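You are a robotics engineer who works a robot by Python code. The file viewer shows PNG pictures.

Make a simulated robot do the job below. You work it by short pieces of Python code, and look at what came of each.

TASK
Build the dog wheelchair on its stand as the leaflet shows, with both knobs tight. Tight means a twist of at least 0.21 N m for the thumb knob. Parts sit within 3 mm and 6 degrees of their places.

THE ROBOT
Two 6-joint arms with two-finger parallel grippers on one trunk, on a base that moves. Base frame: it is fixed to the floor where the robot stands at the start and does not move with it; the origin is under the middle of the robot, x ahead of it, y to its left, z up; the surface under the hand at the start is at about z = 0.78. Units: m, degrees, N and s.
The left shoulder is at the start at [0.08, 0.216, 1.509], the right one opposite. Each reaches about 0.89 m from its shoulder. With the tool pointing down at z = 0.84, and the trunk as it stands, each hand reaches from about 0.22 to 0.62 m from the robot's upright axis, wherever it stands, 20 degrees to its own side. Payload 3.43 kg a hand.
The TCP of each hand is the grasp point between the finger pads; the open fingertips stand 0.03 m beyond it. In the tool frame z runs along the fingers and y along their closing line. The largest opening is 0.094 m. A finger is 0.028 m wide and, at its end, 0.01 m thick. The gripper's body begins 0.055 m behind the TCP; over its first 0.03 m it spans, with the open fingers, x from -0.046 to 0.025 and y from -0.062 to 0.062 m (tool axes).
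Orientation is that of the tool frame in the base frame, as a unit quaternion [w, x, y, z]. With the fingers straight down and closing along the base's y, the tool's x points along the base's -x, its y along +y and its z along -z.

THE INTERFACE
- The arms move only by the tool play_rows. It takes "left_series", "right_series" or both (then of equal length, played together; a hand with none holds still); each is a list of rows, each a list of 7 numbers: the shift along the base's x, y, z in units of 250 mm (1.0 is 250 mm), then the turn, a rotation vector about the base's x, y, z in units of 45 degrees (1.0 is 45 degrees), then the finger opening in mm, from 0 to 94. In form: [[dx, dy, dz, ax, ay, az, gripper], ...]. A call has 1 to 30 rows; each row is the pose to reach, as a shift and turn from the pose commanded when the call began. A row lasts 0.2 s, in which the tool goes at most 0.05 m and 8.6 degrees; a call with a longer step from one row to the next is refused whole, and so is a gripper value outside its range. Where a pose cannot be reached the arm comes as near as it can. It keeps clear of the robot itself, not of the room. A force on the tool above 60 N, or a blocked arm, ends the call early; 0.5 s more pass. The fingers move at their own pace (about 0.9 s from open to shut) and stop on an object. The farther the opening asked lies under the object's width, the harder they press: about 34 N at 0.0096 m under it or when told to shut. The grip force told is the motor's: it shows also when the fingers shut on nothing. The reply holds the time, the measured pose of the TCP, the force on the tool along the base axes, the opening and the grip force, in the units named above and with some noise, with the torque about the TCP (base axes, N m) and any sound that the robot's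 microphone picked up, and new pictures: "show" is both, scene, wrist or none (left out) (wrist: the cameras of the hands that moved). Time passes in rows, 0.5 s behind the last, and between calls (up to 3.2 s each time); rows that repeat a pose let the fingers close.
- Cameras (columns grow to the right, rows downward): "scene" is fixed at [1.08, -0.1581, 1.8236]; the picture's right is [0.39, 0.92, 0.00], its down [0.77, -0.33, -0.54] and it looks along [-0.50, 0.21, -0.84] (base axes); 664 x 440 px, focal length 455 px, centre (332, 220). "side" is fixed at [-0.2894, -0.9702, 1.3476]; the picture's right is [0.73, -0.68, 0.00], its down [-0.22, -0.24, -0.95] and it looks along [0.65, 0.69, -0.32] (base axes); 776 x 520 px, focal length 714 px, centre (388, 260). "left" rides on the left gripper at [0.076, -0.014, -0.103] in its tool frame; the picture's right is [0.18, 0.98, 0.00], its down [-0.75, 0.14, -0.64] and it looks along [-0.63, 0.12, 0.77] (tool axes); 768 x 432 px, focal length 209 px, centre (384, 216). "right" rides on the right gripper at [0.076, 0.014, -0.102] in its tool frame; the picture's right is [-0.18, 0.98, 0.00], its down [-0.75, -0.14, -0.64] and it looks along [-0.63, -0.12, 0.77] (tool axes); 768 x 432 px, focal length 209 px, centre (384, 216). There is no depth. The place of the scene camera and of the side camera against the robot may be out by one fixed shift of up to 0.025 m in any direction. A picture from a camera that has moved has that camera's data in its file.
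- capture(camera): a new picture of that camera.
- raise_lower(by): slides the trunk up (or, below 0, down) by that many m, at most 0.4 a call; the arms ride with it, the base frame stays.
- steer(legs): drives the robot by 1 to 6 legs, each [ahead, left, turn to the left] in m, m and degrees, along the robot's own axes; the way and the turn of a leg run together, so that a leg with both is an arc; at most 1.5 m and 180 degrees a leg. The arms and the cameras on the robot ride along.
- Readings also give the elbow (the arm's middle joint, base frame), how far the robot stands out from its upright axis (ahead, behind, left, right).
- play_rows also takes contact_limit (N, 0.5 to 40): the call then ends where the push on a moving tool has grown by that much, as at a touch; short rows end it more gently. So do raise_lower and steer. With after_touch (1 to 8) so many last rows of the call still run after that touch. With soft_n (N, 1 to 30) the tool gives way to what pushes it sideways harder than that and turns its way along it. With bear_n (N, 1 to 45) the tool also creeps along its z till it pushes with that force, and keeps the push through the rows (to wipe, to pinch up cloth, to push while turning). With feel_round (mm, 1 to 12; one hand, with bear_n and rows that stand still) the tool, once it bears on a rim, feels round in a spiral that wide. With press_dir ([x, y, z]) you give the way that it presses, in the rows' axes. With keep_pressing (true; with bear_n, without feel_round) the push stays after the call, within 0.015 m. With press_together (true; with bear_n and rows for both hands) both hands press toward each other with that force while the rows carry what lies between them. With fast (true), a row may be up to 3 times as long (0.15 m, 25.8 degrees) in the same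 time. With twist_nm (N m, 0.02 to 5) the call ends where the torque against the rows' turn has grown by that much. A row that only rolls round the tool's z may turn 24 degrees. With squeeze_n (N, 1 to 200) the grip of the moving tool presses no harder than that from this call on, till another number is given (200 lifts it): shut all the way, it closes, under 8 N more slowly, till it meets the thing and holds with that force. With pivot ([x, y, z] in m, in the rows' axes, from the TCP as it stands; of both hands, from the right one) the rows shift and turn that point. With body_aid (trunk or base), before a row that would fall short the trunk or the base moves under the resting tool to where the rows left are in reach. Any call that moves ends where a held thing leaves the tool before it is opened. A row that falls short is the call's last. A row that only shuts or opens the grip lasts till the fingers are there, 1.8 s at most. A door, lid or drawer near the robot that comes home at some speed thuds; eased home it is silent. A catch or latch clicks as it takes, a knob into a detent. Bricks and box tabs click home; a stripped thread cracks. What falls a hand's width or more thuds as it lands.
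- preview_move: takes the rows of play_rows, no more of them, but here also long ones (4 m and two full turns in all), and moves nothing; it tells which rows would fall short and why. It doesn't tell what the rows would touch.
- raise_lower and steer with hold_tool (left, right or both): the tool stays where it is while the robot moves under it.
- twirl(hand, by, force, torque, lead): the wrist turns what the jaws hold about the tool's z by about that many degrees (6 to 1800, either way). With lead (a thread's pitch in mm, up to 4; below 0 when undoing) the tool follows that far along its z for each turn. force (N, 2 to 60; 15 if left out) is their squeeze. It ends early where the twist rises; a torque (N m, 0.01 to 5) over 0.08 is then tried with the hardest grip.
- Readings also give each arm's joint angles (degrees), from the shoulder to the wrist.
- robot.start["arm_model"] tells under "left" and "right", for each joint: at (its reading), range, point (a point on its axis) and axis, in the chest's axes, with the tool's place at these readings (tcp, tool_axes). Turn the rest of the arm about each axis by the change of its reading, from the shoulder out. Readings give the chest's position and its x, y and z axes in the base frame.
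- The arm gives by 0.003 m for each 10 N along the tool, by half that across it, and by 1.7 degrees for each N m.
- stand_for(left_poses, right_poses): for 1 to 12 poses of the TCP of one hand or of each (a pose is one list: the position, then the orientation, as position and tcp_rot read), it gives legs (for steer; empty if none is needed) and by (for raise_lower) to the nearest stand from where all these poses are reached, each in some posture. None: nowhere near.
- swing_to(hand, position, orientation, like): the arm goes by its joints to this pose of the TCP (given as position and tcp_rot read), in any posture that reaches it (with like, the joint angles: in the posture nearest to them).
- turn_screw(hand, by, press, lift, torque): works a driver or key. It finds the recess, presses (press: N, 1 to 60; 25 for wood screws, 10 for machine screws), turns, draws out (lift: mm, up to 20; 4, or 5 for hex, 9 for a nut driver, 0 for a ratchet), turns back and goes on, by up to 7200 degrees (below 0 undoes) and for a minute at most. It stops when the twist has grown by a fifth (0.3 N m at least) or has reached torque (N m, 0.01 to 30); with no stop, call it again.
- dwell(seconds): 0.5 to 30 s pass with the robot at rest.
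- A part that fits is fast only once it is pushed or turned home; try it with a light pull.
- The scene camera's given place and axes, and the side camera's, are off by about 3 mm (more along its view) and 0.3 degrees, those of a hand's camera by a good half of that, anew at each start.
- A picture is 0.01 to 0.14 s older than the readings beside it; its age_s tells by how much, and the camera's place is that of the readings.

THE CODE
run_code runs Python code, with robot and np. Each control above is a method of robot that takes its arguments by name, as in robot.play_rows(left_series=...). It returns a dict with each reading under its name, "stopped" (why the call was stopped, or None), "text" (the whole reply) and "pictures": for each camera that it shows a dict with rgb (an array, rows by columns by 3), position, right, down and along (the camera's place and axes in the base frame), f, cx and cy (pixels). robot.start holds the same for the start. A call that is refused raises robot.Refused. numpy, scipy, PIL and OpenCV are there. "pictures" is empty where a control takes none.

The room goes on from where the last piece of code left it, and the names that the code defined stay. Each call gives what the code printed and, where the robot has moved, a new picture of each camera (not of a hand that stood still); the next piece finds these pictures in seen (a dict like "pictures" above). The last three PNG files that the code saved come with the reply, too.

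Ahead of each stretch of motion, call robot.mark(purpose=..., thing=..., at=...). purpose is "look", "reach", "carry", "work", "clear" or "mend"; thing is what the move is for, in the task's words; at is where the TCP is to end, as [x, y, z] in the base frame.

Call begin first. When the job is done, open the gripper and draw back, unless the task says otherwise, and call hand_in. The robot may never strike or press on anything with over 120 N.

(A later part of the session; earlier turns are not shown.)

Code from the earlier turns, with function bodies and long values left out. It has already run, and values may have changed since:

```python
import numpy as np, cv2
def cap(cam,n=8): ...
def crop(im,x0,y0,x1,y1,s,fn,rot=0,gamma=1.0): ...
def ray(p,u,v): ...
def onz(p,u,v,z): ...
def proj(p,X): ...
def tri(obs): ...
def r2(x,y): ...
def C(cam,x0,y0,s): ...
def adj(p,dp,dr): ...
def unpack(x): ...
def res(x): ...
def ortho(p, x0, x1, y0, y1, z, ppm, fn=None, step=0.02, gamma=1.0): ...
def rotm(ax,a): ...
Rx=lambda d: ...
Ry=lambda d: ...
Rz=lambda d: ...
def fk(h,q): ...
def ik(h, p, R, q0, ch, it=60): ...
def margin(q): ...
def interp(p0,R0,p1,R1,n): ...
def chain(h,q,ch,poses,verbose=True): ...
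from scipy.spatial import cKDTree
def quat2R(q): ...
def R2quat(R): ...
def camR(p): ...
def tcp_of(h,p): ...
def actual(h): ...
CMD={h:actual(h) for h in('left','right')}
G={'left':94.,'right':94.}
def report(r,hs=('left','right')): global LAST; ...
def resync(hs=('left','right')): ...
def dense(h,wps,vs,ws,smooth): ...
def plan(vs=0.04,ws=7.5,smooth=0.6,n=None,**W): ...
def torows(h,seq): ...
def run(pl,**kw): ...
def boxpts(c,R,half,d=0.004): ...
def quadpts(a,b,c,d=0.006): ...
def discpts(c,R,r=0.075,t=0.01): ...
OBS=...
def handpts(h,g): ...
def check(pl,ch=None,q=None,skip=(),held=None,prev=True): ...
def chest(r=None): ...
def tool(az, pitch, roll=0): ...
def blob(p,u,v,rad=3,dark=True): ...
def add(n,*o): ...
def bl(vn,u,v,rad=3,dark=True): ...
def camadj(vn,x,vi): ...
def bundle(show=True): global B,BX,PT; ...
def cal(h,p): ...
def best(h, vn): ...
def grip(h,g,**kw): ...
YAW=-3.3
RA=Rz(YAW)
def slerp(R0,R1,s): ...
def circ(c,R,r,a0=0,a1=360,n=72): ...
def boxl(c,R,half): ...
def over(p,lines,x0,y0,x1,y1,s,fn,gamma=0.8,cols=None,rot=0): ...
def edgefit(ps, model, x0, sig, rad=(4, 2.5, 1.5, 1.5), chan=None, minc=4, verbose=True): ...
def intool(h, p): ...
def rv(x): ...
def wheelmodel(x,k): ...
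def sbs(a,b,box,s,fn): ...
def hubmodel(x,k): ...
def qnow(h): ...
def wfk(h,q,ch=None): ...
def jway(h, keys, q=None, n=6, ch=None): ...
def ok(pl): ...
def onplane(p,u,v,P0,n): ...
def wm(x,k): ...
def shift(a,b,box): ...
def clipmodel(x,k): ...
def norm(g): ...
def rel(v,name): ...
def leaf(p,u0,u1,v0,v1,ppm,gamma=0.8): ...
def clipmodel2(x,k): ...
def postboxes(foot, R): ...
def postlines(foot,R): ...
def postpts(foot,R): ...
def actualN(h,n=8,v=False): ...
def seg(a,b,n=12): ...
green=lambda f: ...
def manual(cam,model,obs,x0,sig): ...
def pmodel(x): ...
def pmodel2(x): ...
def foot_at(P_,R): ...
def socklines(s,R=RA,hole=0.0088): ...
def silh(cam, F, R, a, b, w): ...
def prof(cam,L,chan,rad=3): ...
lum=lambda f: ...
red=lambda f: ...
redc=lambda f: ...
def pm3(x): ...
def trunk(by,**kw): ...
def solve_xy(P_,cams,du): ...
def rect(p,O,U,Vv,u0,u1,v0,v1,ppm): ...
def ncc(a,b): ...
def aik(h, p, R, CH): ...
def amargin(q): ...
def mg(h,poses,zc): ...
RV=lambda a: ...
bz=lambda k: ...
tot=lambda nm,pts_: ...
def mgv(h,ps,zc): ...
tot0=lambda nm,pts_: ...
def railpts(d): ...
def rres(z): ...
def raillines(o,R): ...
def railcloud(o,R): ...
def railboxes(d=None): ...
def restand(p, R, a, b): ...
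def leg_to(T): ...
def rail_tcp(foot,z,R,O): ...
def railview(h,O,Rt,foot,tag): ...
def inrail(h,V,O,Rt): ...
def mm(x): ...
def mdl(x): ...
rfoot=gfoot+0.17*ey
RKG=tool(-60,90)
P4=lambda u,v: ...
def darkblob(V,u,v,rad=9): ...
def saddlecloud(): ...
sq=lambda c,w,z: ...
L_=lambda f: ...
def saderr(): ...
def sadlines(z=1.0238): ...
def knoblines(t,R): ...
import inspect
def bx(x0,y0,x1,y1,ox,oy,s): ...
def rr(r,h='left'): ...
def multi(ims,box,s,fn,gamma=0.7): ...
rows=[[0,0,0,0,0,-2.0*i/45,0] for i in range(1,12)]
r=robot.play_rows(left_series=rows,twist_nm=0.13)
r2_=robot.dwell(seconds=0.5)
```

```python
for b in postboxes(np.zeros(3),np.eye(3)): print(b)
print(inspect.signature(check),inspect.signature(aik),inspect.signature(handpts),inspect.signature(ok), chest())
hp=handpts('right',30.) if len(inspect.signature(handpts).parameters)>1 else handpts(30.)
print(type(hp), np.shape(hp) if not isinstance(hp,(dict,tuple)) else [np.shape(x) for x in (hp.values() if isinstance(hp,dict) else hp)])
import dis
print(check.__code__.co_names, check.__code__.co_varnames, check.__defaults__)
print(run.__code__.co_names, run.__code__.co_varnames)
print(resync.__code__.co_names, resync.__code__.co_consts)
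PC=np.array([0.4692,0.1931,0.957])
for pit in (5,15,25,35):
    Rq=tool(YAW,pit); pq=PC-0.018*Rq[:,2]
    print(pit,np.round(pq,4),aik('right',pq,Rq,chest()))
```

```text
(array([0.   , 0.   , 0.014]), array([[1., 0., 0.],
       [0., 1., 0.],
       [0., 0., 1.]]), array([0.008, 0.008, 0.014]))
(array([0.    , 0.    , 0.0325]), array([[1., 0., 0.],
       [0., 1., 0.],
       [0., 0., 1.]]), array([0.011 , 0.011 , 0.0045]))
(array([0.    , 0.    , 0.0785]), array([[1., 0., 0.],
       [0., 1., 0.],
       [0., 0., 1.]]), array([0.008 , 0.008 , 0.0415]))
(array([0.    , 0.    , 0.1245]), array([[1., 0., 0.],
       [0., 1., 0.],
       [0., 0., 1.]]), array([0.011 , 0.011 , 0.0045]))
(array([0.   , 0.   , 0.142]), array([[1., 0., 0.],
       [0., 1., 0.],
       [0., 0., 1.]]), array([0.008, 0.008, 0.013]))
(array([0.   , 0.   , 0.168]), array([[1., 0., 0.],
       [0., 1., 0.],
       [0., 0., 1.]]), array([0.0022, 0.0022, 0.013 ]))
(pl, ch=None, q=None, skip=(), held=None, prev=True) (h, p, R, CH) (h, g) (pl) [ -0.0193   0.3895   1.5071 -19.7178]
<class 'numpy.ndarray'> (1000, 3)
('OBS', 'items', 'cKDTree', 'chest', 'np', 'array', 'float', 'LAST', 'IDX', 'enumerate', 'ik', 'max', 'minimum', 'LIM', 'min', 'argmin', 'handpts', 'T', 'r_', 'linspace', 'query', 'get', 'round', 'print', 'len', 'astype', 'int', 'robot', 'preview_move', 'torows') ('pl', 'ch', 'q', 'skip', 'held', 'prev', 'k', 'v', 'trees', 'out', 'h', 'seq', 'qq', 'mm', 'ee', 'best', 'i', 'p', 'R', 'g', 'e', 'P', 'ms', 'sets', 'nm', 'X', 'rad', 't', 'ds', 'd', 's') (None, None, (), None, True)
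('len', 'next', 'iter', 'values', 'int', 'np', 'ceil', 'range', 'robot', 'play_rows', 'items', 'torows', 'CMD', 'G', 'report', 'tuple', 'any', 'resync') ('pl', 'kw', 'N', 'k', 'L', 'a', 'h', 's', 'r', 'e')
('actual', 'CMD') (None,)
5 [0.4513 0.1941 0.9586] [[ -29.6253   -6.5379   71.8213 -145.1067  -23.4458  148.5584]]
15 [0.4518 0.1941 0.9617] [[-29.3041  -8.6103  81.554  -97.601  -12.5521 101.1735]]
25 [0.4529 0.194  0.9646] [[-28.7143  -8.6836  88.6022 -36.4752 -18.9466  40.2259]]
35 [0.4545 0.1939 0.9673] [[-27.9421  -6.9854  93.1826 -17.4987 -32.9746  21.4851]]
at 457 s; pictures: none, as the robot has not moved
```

```python
robot.mark(purpose='work',thing='thumb knob',at=[0.4697,0.1935,1.0557])
rows=[[0,0,0.0014*min(1,i/3)/0.25,0,0,-2.0*i/45,0] for i in range(1,8)]
r=robot.play_rows(left_series=rows,twist_nm=0.22)
LAST=r; rr(r)
robot.mark(purpose='clear',thing='thumb knob',at=[0.4697,0.1935,1.0557])
r=robot.play_rows(left_series=[[0,0,0,0,0,0,46]],squeeze_n=200)
LAST=r; rr(r); print(actual('left'))
K1L2=cap('left',6)
crop(K1L2,320,110,450,240,7,'a.png',gamma=0.7)
```

```text
stopped: None | t 459.9 | heard None | pos [0.4709, 0.1922, 1.0557] F [1.2, 1.6, 1.4] None T [-0.12, -0.19, 0.34] w 0.028 32.4 q [-27.7, 26.4, 0.0, 81.5, 0.3, -108.7, -114.6]
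stopped: None | t 460.9 | heard None | pos [0.4703, 0.1916, 1.0556] F [-1.0, 0.3, 0.9] [0.63, 0.57, 0.74] T [-0.03, 0.02, -0.01] w 0.0459 0.0 q [-27.7, 26.5, 0.0, 81.1, 0.4, -108.7, -115.4]
(array([0.4695, 0.194 , 1.054 ]), array([[ 0.9559,  0.2933, -0.0173],
       [ 0.2935, -0.9559,  0.0097],
       [-0.0137, -0.0143, -0.9998]]))
at 461 s; pictures: scene, left, side, a.png
```

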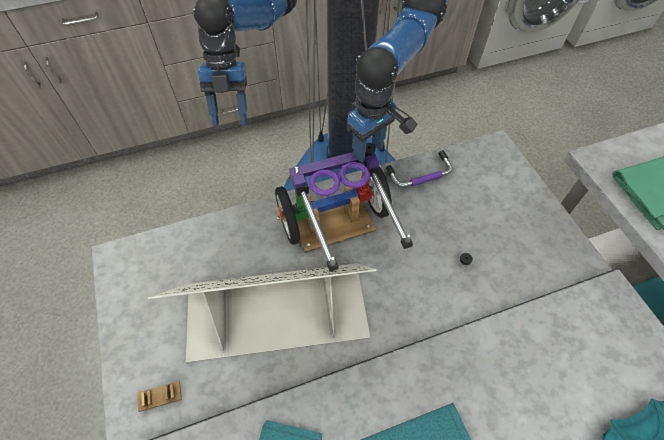

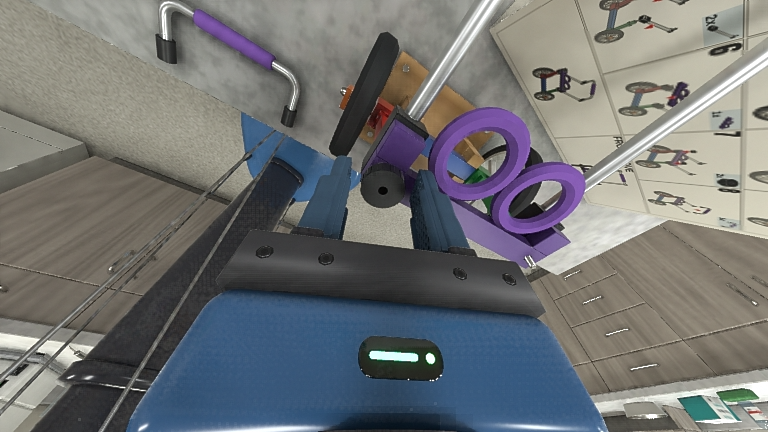

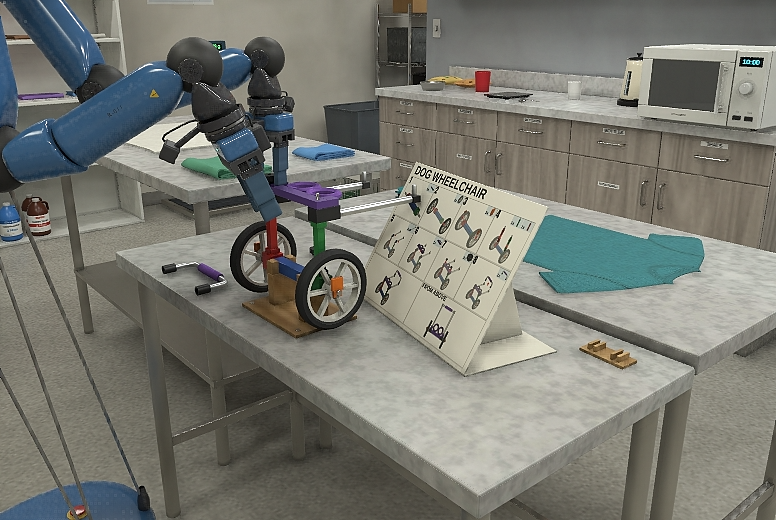

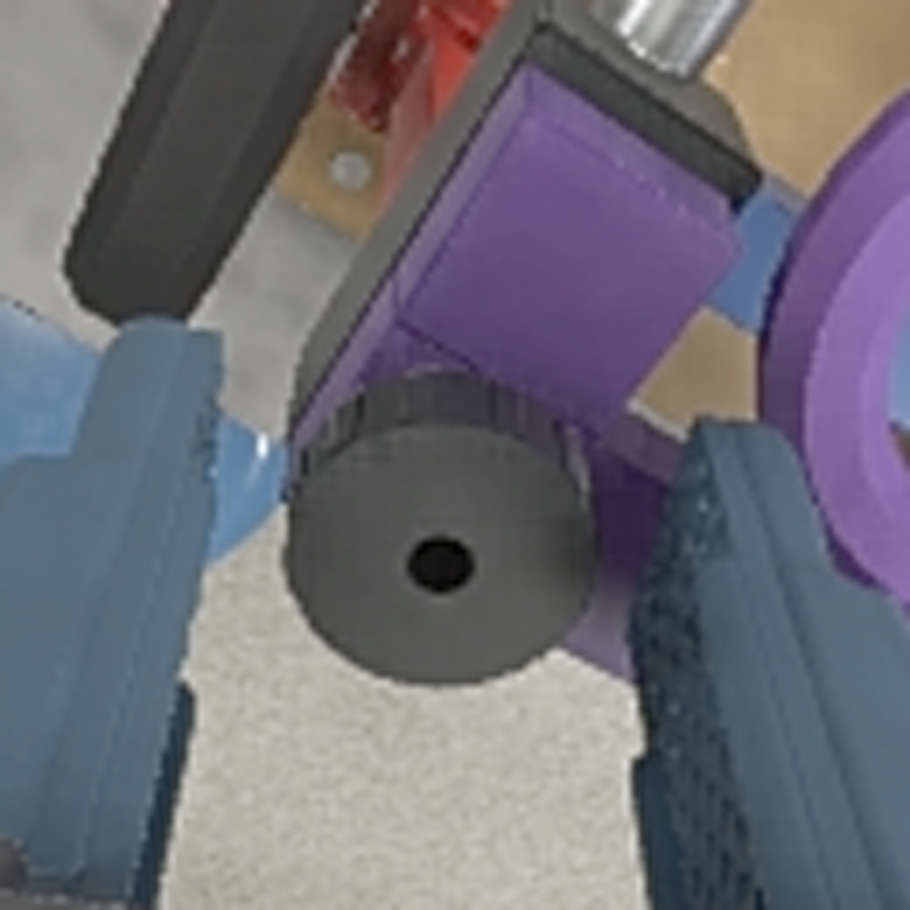

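```python
def fromreading(h):
    CMD[h]=(np.array(LAST[h+'_position'],float),quat2R(LAST[h+'_tcp_rot']))
print(np.round(quat2R(LAST['left_tcp_rot']),4), CMD['right'])
fromreading('left'); G['left']=46.
U,_,Vt=np.linalg.svd(CMD['left'][1]); CMD['left']=(CMD['left'][0],U@Vt)
RPS=tool(YAW,25); PC=np.array([0.4692,0.1931,0.950])
pPS=PC-0.022*RPS[:,2]
prePS=pPS-0.045*RPS[:,2]
pL0,RL0=CMD['left']
K2H=np.array([0.710,0.371,1.067])
pl=plan(left=[(pL0+np.array([0,0,0.03]),RL0,46.,0.012),(np.array([0.55,0.26,1.10]),slerp(RL0,RKG,0.45),44.),(K2H,RKG,44.)],
        right=[(np.array([0.30,0.08,1.04]),slerp(CMD['right'][1],RPS,0.6),35.),(prePS-0.035*RPS[:,2],RPS,28.),(prePS,RPS,28.,0.02)])
print(len(pl['left']),len(pl['right']))
print(check(pl))
CMDs=dict(CMD)
pl2={'right':[(prePS+(pPS-prePS)*t_,RPS,28.) for t_ in np.linspace(0,1,6)]}
print(check(pl2,prev=False,skip=('rpost',),q={'right':aik('right',prePS,RPS,chest())[0]}) if False else '')
P_=handpts('right',28.)@RPS.T+pPS
for k in ('wheelL','railL','saddle','axle','rpost'): print(k,cKDTree(OBS[k]).query(P_)[0].min())
```

```text
[[ 0.9555  0.2945 -0.0173]
 [ 0.2947 -0.9556  0.0075]
 [-0.0143 -0.0123 -0.9998]] (array([ 0.28, -0.07,  1.08]), array([[-0.8713,  0.342 ,  0.352 ],
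       [ 0.3171,  0.9397, -0.1281],
       [-0.3746,  0.    , -0.9272]]))
78 78
left 78 rows; margin 1 (row 67, joint 4) err 0.0000 end q [  1  48  45   0 -93 -41] near(mm,row): {('hand', 'rpost'): (19, 0), ('hand', 'railL'): (18, 0), ('hand', 'saddle'): (2, 0)}
right 78 rows; margin 17 (row 0, joint 4) err 0.0000 end q [-31 -16  97 -38 -21  43] near(mm,row): {('hand', 'railL'): (17, 76), ('hand', 'rpost'): (18, 76), ('hand', 'wheelL'): (24, 76)}
{'left': array([  1.1815,  47.9554,  45.0321,   0.0103, -92.9912, -41.4558]), 'right': array([-30.8949, -15.9644,  97.3538, -38.3331, -21.419 ,  42.5822])}

wheelL 0.0028590472870874593
railL 0.01078080699671481
saddle 0.03567190624584147
axle 0.055678996262898565
rpost 0.004887723136522467
at 461 s; pictures: none, as the robot has not moved
```

```python
pl=plan(left=[(pL0+np.array([0,0,0.028]),RL0,46.,0.4),(np.array([0.56,0.27,1.08]),slerp(RL0,RKG,0.45),44.),(K2H,RKG,44.)],
        right=[(np.array([0.31,0.09,1.04]),slerp(CMD['right'][1],RPS,0.6),35.),(prePS-0.03*RPS[:,2],RPS,28.),(prePS,RPS,28.,0.5)])
print(len(pl['left']),len(pl['right']))
print(check(pl))
for i in range(0,len(pl['left']),2): print(i,np.round(pl['left'][i][0],3),np.round(pl['right'][i][0],3))
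```

```text
18 18
left 18 rows; margin 2 (row 3, joint 4) err 0.0000 end q [  1  48  45   0 -93 -41] near(mm,row): {('hand', 'rpost'): (19, 0), ('hand', 'railL'): (23, 0), ('hand', 'saddle'): (7, 0)}
right 18 rows; margin 17 (row 0, joint 4) err 0.0000 end q [-31 -16  97 -38 -21  43] near(mm,row): {('hand', 'railL'): (17, 17), ('hand', 'wheelL'): (24, 17), ('hand', 'rpost'): (18, 17)}
every row is in reach
{'left': array([  1.1815,  47.9555,  45.0319,   0.0103, -92.9911, -41.4558]), 'right': array([-30.8949, -15.9644,  97.3538, -38.3331, -21.419 ,  42.5822])}
0 [0.47  0.192 1.06 ] [ 0.281 -0.065  1.079]
2 [0.476 0.197 1.081] [ 0.287 -0.033  1.071]
4 [0.502 0.219 1.082] [0.295 0.012 1.06 ]
6 [0.529 0.243 1.081] [0.304 0.057 1.048]
8 [0.559 0.268 1.08 ] [0.319 0.1   1.035]
10 [0.595 0.293 1.077] [0.343 0.14  1.017]
12 [0.633 0.319 1.074] [0.368 0.176 1.   ]
14 [0.67  0.344 1.07 ] [0.391 0.196 0.987]
16 [0.704 0.367 1.068] [0.406 0.197 0.979]
at 461 s; pictures: scene, side
```

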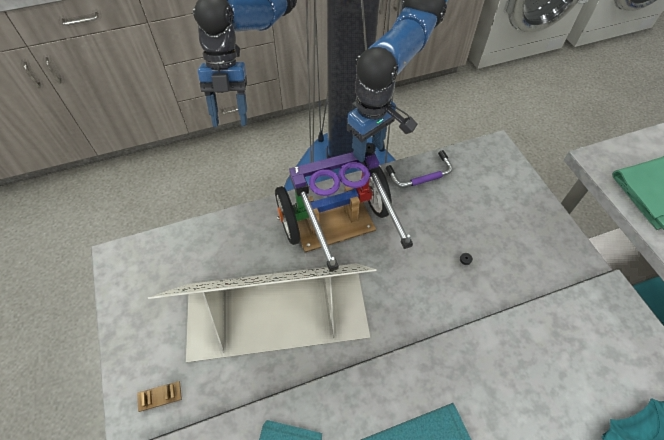

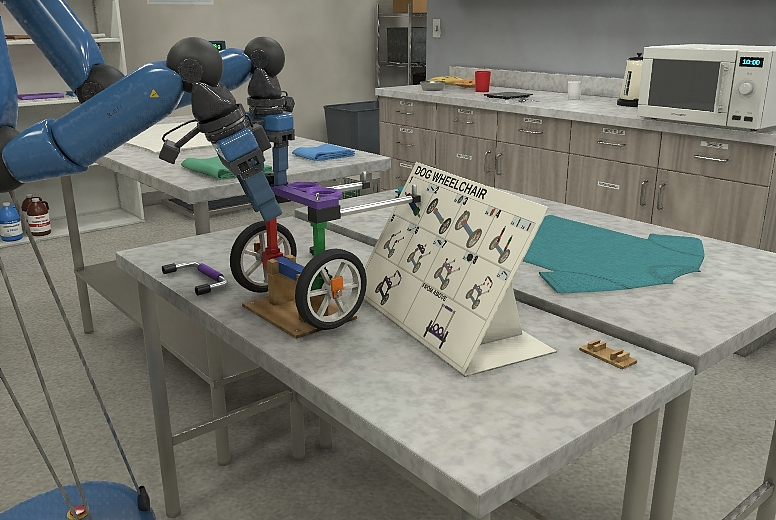

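```python
robot.mark(purpose='mend',thing='red post',at=prePS.round(4).tolist())
r=run(pl)
VR=cap('right',6); cR=cal('right',VR)
Ls=postlines(rfoot,RA)
over(cR,Ls,284,40,484,260,4.5,'a.png')
print(actual('right'))
```

```text
stopped: None | t 464.9 | base [-0.0174, 0.3904, -19.7] chest z 1.5072
 left: at [0.7089 0.374  1.0646] cmd-act mm [ 1.1 -3.   2.4] deg [ 0.  -0.6 -0. ] F [0.9, -0.3, -0.8] T [0.0, -0.02, 0.01] w 0.0438 gf 0.0 q [  2  48   0  45   0 -94 -42]
 right: at [0.4077 0.1957 0.979 ] cmd-act mm [ 0.9  0.9 -0.6] deg [0.7 0.5 0.1] F [-1.5, -0.1, 0.3] T [-0.03, -0.02, 0.02] w 0.0283 gf 0.0 q [-31 -16   0  97 -40 -21  44]
  > left joints allow a turn about the tool's z of: [130.0, -210.0]
  > right joints allow a turn about the tool's z of: [130.0, -210.0]
(array([0.4077, 0.1957, 0.979 ]), array([[-0.4145,  0.0586,  0.9081],
       [ 0.014 ,  0.9982, -0.0581],
       [-0.9099, -0.0114, -0.4146]]))
at 465 s; pictures: scene, right, left, side, a.png
```

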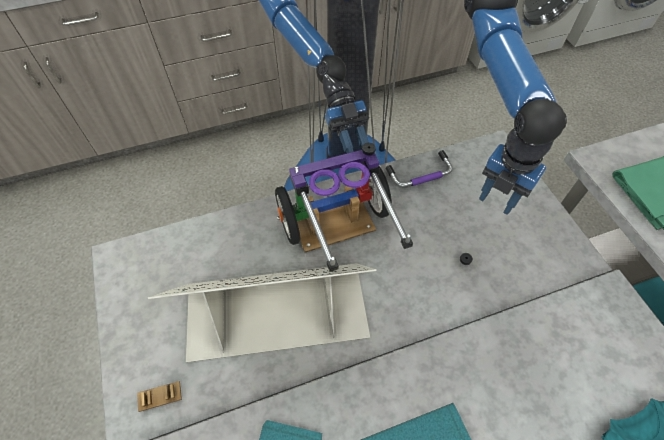

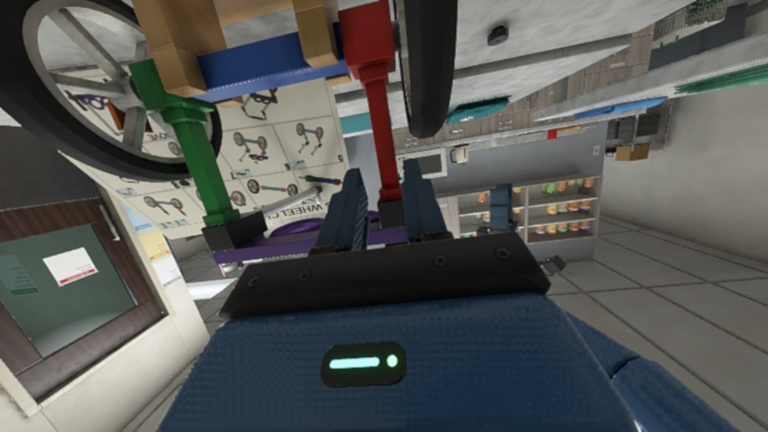

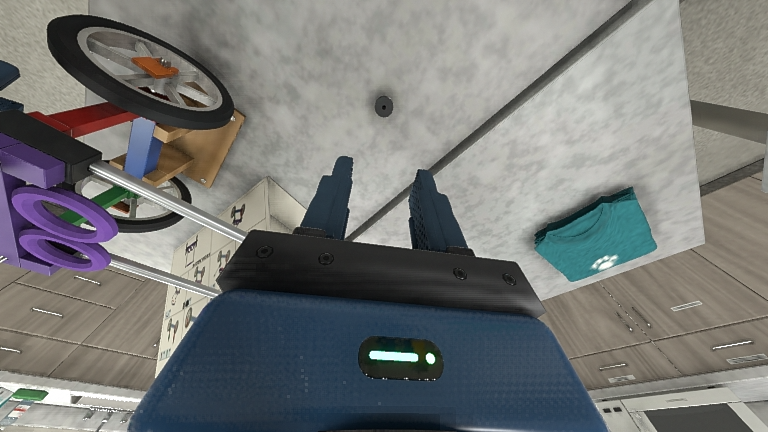

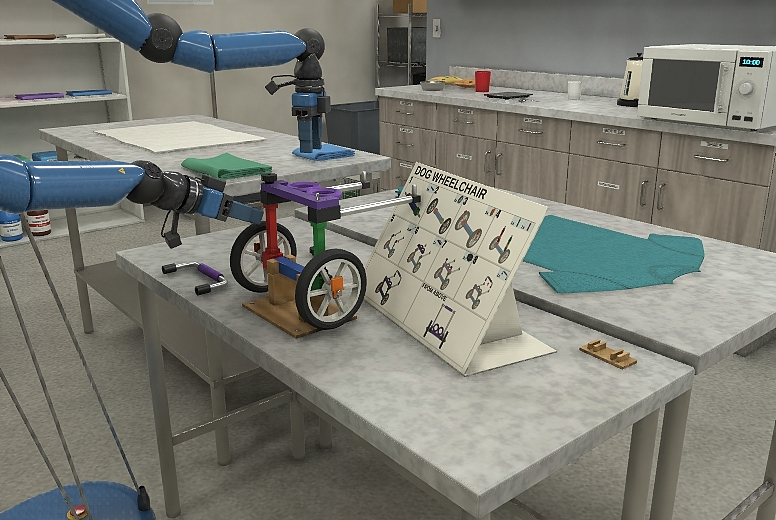

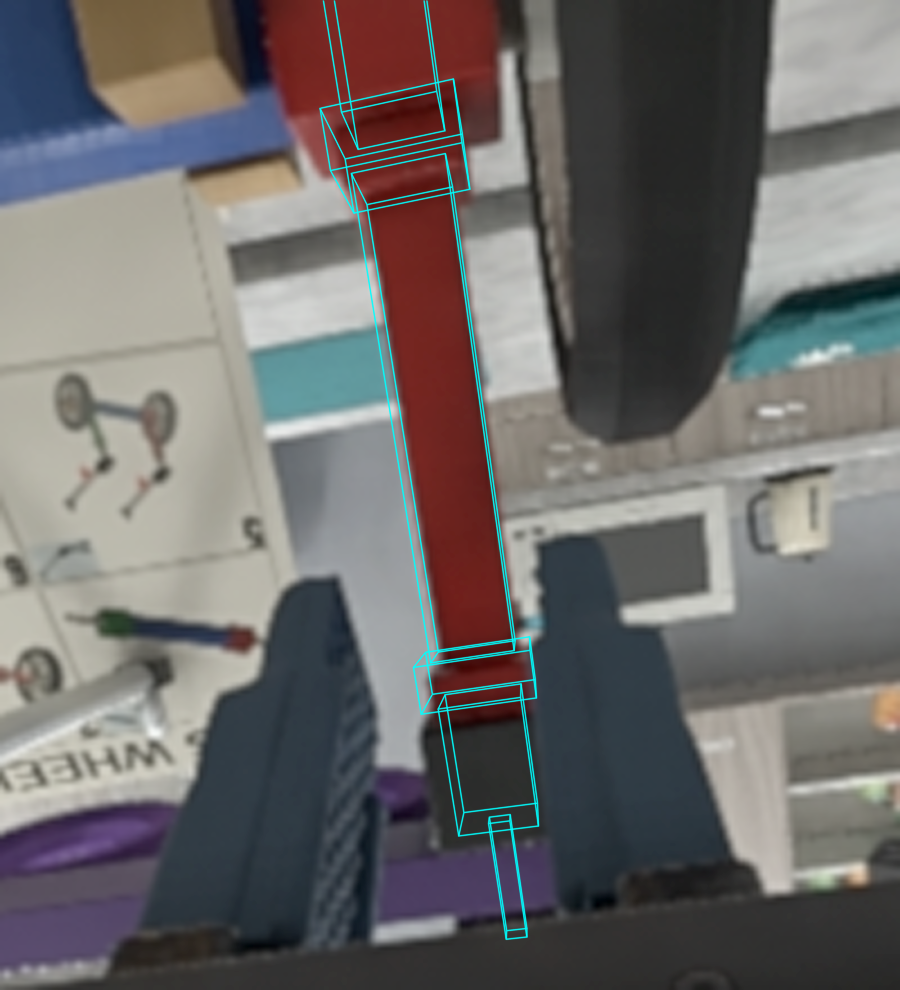

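```python
tg=pPS+np.array([0,0.0017,0.0005])
robot.mark(purpose='mend',thing='red post',at=tg.round(4).tolist())
pl=plan(right=[(tg,RPS,28.)],vs=0.012,smooth=0.4)
r=run(pl,contact_limit=5)
VR=cap('right',6); cR=cal('right',VR)
over(cR,Ls,284,40,484,260,4.5,'a.png')
D=cap('side',6)
crop(D,220,170,320,270,9,'b.png',gamma=0.8)
print(actual('right'))
```

```text
stopped: None | t 467.2 | base [-0.0174, 0.3904, -19.7] chest z 1.5073
 right: at [0.448  0.1943 0.9595] cmd-act mm [1.3 1.7 0.3] deg [0.7 0.4 0. ] F [-1.0, -0.6, 0.0] T [0.04, 0.03, -0.01] w 0.0283 gf 0.0 q [-29  -9   0  88 -42 -18  45]
  > right joints allow a turn about the tool's z of: [130.0, -220.0]
(array([0.448 , 0.1943, 0.9595]), array([[-0.4152,  0.0584,  0.9078],
       [ 0.0139,  0.9982, -0.0578],
       [-0.9096, -0.0114, -0.4153]]))
at 467 s; pictures: scene, right, side, a.png, b.png
```

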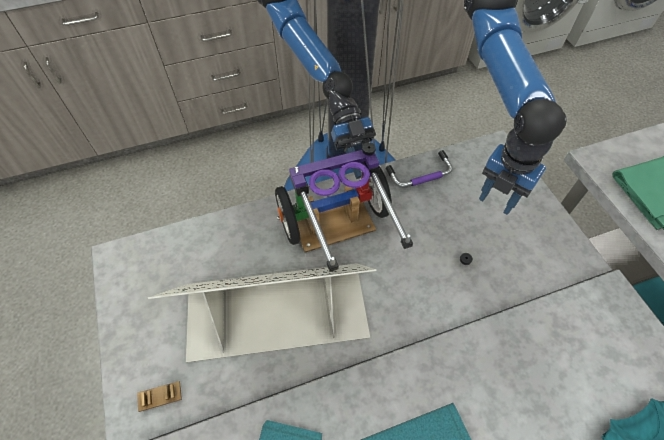

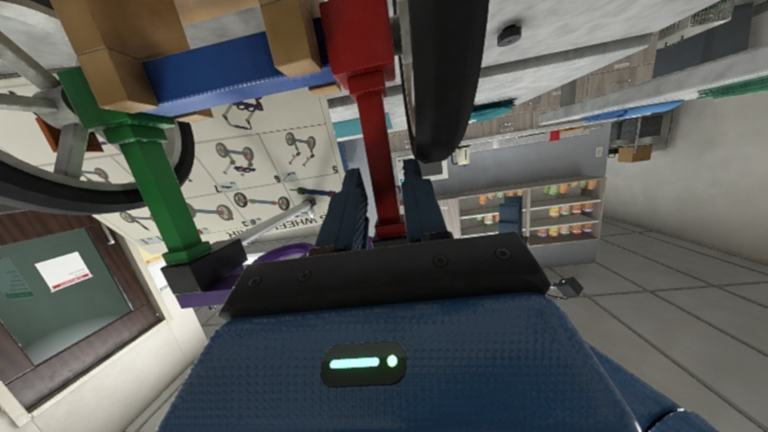

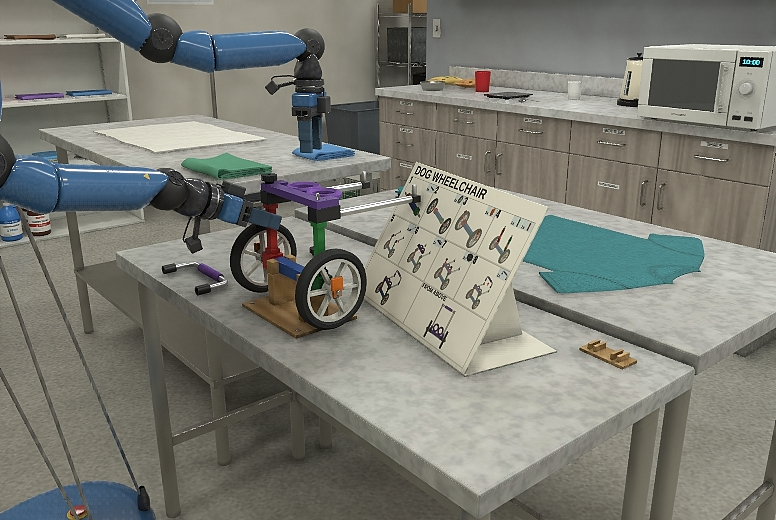

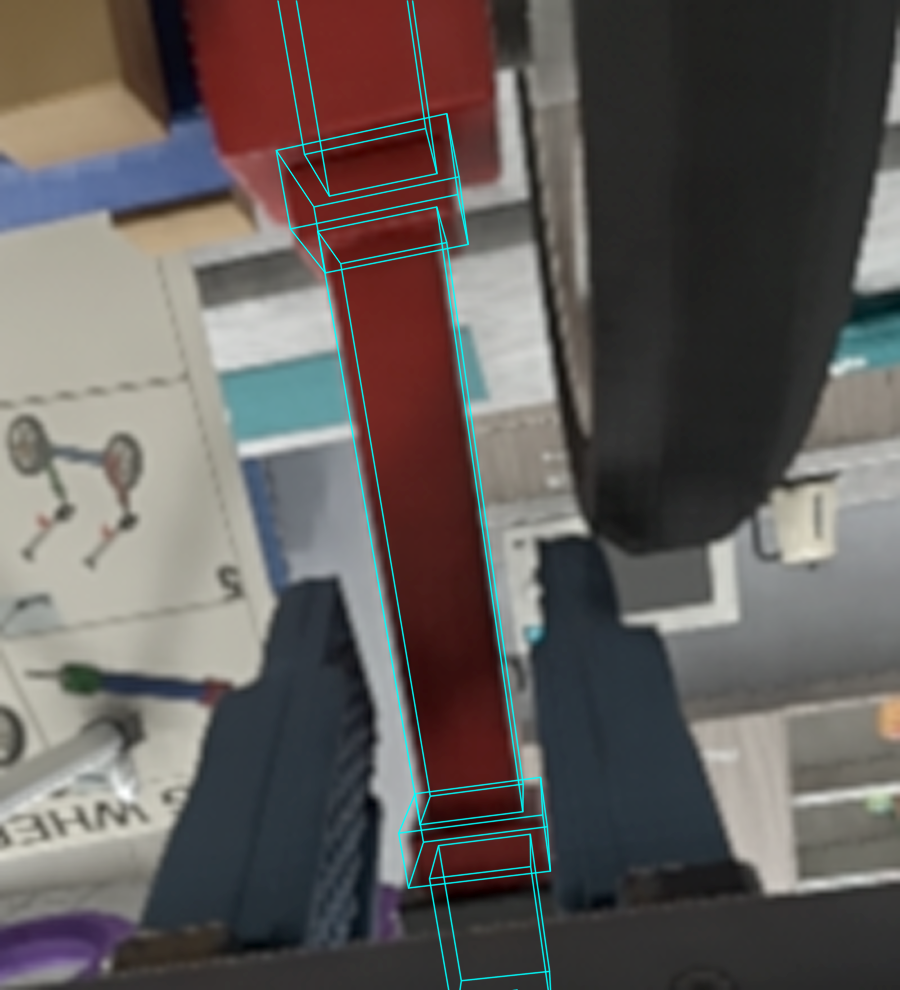

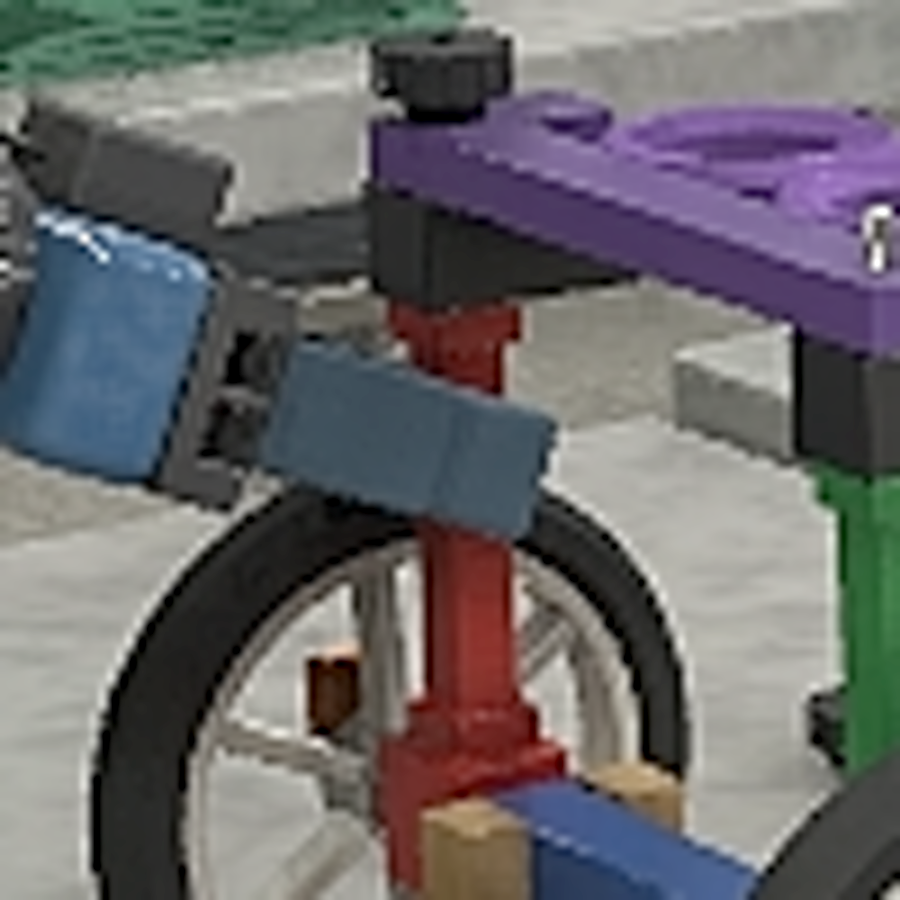

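```python
p,R=CMD['right']; R2=Rx(0.65)@R
robot.mark(purpose='mend',thing='red post',at=(p+[0,0,-0.001]).round(4).tolist())
r=run({'right':[(p,R2,28.),(p,R2,0.)]},squeeze_n=16); rr(r,'right')
r=run({'right':[(p+np.array([0,0,-z]),R2,0.) for z in (0.0005,0.001,0.0015,0.002,0.002,0.002)]}); rr(r,'right')
```

```text
stopped: None | t 468.9 | base [-0.0174, 0.3904, -19.7] chest z 1.5073
 right: at [0.4488 0.1944 0.96  ] cmd-act mm [ 0.5  1.6 -0.2] deg [0.5 0.3 0.1] F [-0.5, 0.0, 0.5] T [-0.22, 0.03, -0.02] w 0.0155 gf 16.2 q [-29  -9   0  88 -39 -18  43]
  > right joints allow a turn about the tool's z of: [130.0, -210.0]
  > heard: snap
stopped: None | t 468.9 | heard snap | pos [0.4501, 0.1938, 0.961] F [-0.5, 0.0, 0.5] None T [-0.22, 0.03, -0.02] w 0.0155 16.2 q [-29.0, -9.2, 0.0, 88.2, -39.2, -18.2, 43.3]
    heard: snap
stopped: None | t 470.2 | base [-0.0174, 0.3903, -19.7] chest z 1.5069
 right: at [0.4481 0.1946 0.9596] cmd-act mm [ 1.2  1.3 -1.8] deg [0.6 0.5 0. ] F [-1.1, -0.8, 7.0] T [-0.23, -0.05, -0.02] w 0.0155 gf 16.9 q [-29  -9   0  88 -41 -18  45]
  > right joints allow a turn about the tool's z of: [130.0, -220.0]
stopped: None | t 470.2 | heard None | pos [0.4475, 0.1946, 0.96] F [-1.1, -0.8, 7.0] [-0.9, -0.59, 6.96] T [-0.23, -0.05, -0.02] w 0.0155 16.9 q [-29.0, -9.2, 0.0, 87.9, -40.8, -17.7, 44.9]
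at 470 s; pictures: scene, right, side
```

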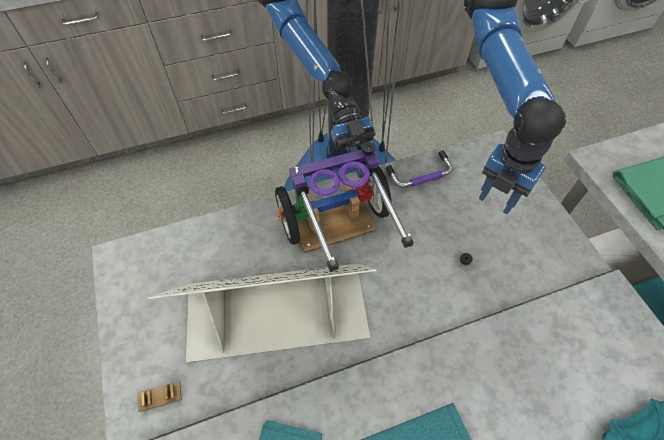

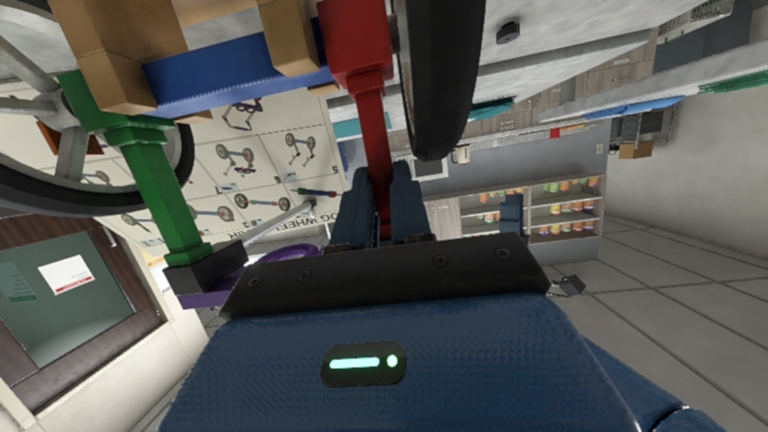

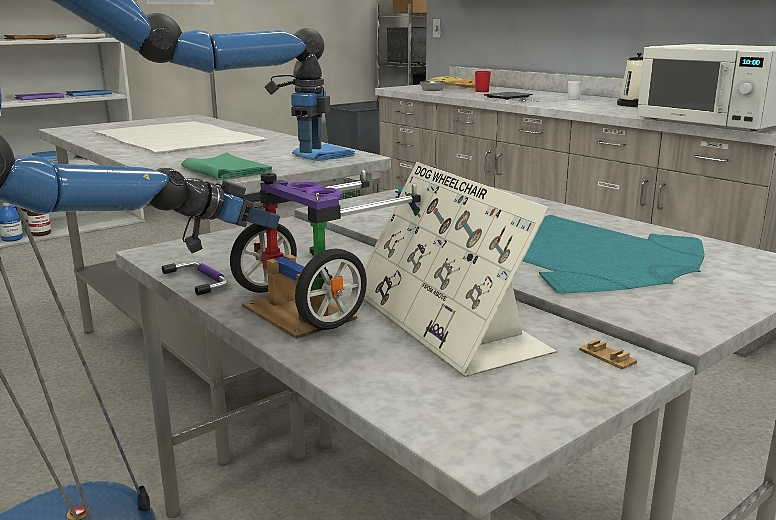

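```python
p,R=CMD['right']; R2=Rx(-0.35)@R; p2=p+np.array([0,0,0.0009])
robot.mark(purpose='clear',thing='red post',at=[0.28,-0.07,1.08])
r=run({'right':[(p2,R2,0.),(p2,R2,0.),(p2,R2,27.)]}); rr(r,'right')
PARK=np.array([0.28,-0.07,1.08]); RPARK=tool(-20,68)
pl=plan(right=[(p2-0.05*R2[:,2],R2,27.,0.5),(np.array([0.31,0.09,1.04]),slerp(R2,RPARK,0.4),28.),(PARK,RPARK,28.)])
print(check(pl))
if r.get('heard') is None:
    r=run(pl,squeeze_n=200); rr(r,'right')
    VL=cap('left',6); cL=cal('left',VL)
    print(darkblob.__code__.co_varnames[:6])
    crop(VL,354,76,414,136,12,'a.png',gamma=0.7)
```

```text
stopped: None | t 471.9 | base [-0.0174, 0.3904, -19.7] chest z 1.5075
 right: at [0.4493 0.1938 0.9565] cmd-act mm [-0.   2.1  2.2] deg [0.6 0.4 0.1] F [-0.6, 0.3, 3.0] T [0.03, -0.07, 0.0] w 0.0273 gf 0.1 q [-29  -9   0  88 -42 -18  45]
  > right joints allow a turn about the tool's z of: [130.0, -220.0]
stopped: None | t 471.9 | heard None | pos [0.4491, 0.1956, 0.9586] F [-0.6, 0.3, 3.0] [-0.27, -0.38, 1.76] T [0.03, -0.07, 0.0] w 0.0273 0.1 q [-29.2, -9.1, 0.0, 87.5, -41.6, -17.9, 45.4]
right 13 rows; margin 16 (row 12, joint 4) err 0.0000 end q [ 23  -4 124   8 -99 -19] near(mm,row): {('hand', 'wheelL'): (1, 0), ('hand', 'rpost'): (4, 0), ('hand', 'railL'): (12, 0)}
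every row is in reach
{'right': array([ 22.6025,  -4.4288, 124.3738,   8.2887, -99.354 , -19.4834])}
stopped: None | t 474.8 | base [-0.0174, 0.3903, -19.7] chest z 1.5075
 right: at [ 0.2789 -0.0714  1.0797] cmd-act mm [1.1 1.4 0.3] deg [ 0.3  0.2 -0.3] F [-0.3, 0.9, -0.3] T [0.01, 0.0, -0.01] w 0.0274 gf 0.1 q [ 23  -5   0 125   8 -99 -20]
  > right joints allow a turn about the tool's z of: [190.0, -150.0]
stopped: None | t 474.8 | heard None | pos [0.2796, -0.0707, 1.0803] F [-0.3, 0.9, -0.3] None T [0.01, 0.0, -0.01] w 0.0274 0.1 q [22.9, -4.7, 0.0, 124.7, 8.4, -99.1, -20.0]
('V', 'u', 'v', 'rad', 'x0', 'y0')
at 475 s; pictures: scene, right, side, a.png
```

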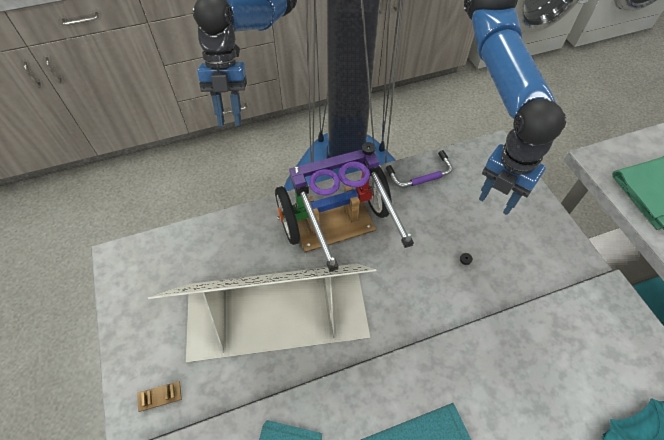

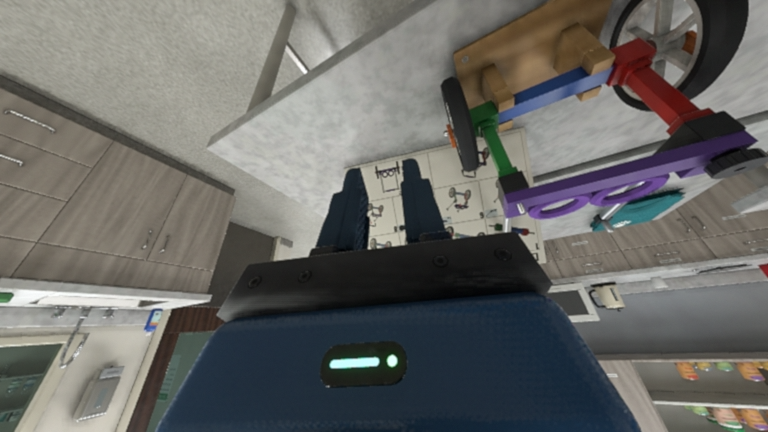

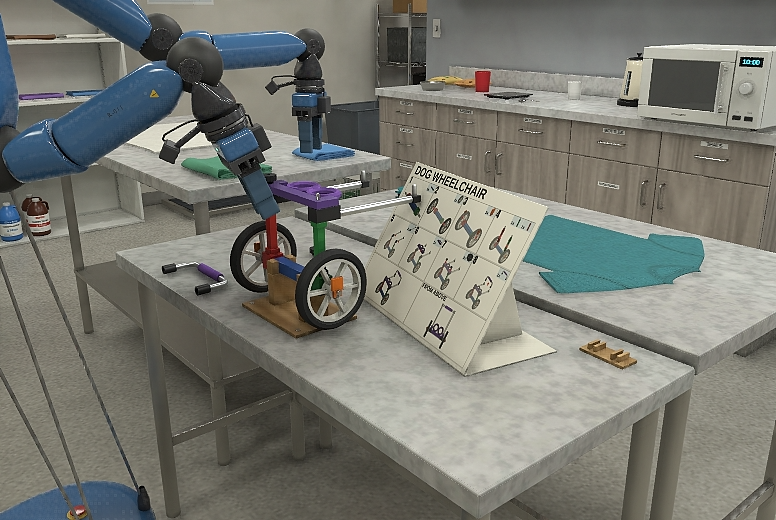

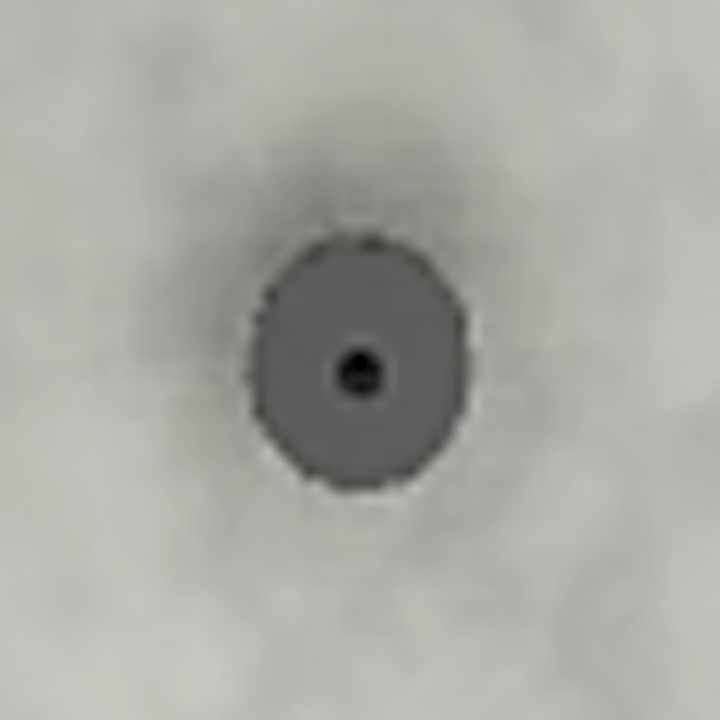

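```python
u,v=darkblob(VL,383.5,106.5,3)[:2]
print(u,v,onz(cL,u,v,0.7958),actual('left')[0])
robot.mark(purpose='reach',thing='thumb knob',at=[0.710,0.371,0.8135])
r=trunk(-0.205)
VL2=cap('left',6); cL2=cal('left',VL2)
uu,vv=proj(cL2,np.array([0.710,0.371,0.7958]))
u2,v2=darkblob(VL2,uu,vv,5)[:2]
print(uu,vv,u2,v2,onz(cL2,u2,v2,0.7958),tri([(cL,u,v),(cL2,u2,v2)]),actual('left'))
crop(VL2,int(uu-50),int(vv-40),int(uu+50),int(vv+60),8,'a.png',gamma=0.7)
```

```text
384.0176398971061 107.08088002953325 [0.7079 0.3696 0.7958] [0.7079 0.3728 1.063 ]
stopped: None | t 477.7 | base [-0.0174, 0.3904, -19.7] chest z 1.3032
 left: at [0.707  0.3725 0.8594] cmd-act mm [ 3.  -1.5  3.3] deg [ 0.  -0.7  0.2] F [0.0, 0.4, 0.9] T [0.0, 0.0, -0.02] w 0.0438 gf 0.1 q [  1  48   0  45   0 -93 -42]
 right: at [ 0.2792 -0.071   0.876 ] cmd-act mm [ 0.8  1.  -0.3] deg [ 0.5  0.3 -0.2] F [0.6, 0.1, -0.3] T [-0.02, -0.02, -0.04] w 0.0274 gf 0.0 q [ 23  -5   0 125   8 -99 -20]
385.6686576847899 163.25592748810288 382.76316091995017 163.1085218376453 [0.708  0.3695 0.7958] (array([0.7079, 0.3696, 0.7962]), [array([ 0.01, -0.02]), array([0., 0.])]) (array([0.707 , 0.3725, 0.8594]), array([[-0.4973,  0.8675, -0.012 ],
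       [ 0.8675,  0.4974, -0.0008],
       [ 0.0052, -0.0108, -0.9999]]))
at 478 s; pictures: scene, right, left, side, a.png
```

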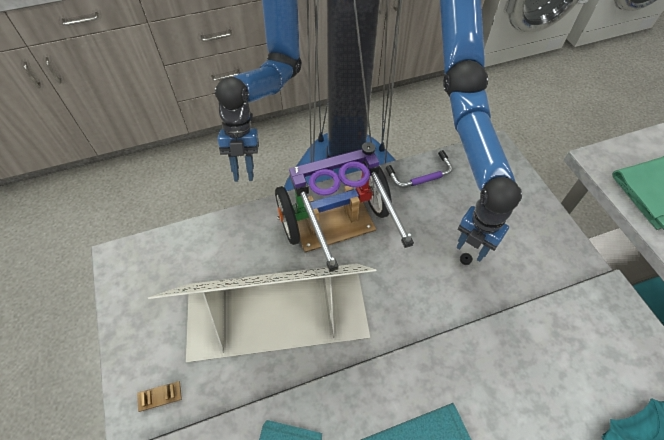

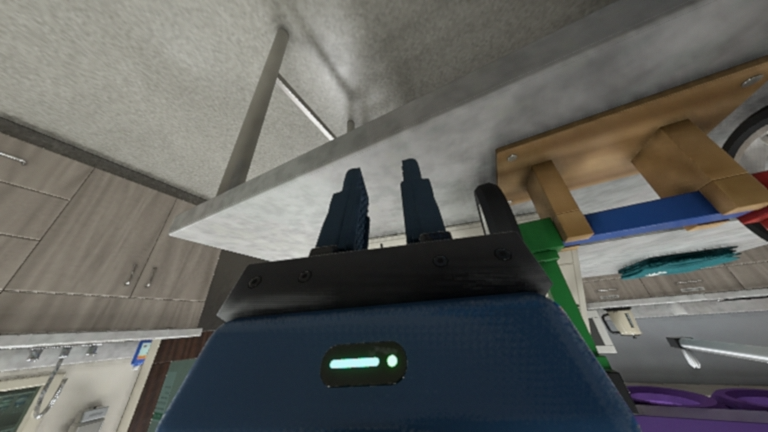

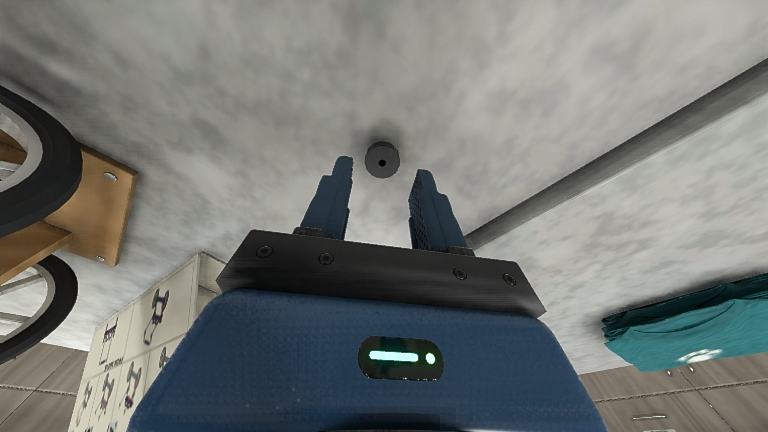

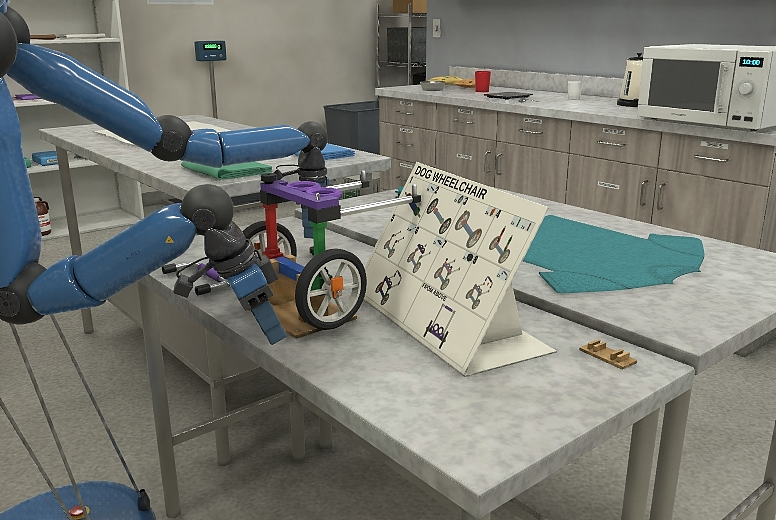

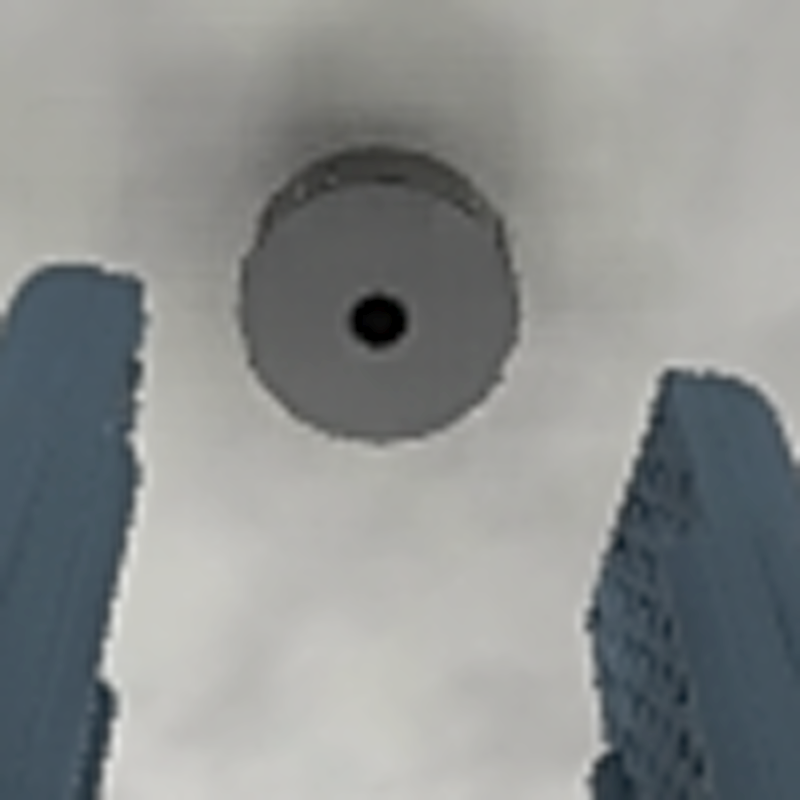

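```python
resync(('left',))
tg=np.array([0.7080,0.3695,0.8140])
robot.mark(purpose='reach',thing='thumb knob',at=tg.tolist())
pl=plan(left=[(tg,RKG,44.)],vs=0.012,smooth=0.4)
r=run(pl,contact_limit=5)
VL3=cap('left',6); cL3=cal('left',VL3); t3,R3=actual('left')
u3,v3=darkblob(VL3,383,189,4)[:2]
k_=onz(cL3,u3,v3,0.796); print(u3,v3,k_,'in tool',np.round((k_-t3)@R3,4))
crop(VL3,320,110,450,240,7,'a.png',gamma=0.7)
```

```text
stopped: None | t 480.0 | base [-0.0174, 0.3904, -19.7] chest z 1.3032
 left: at [0.7069 0.3712 0.8122] cmd-act mm [ 1.1 -1.7  1.8] deg [-0.   0.4 -0.4] F [-0.1, 0.1, -0.4] T [0.02, -0.01, -0.01] w 0.0438 gf 0.1 q [  1  49   0  34   0 -82 -41]
  > left joints allow a turn about the tool's z of: [130.0, -210.0]
383.43908120166645 190.35286548048015 [0.7074 0.3708 0.796 ] in tool [-0.0005  0.0002  0.0162]
at 480 s; pictures: scene, left, side, a.png
```

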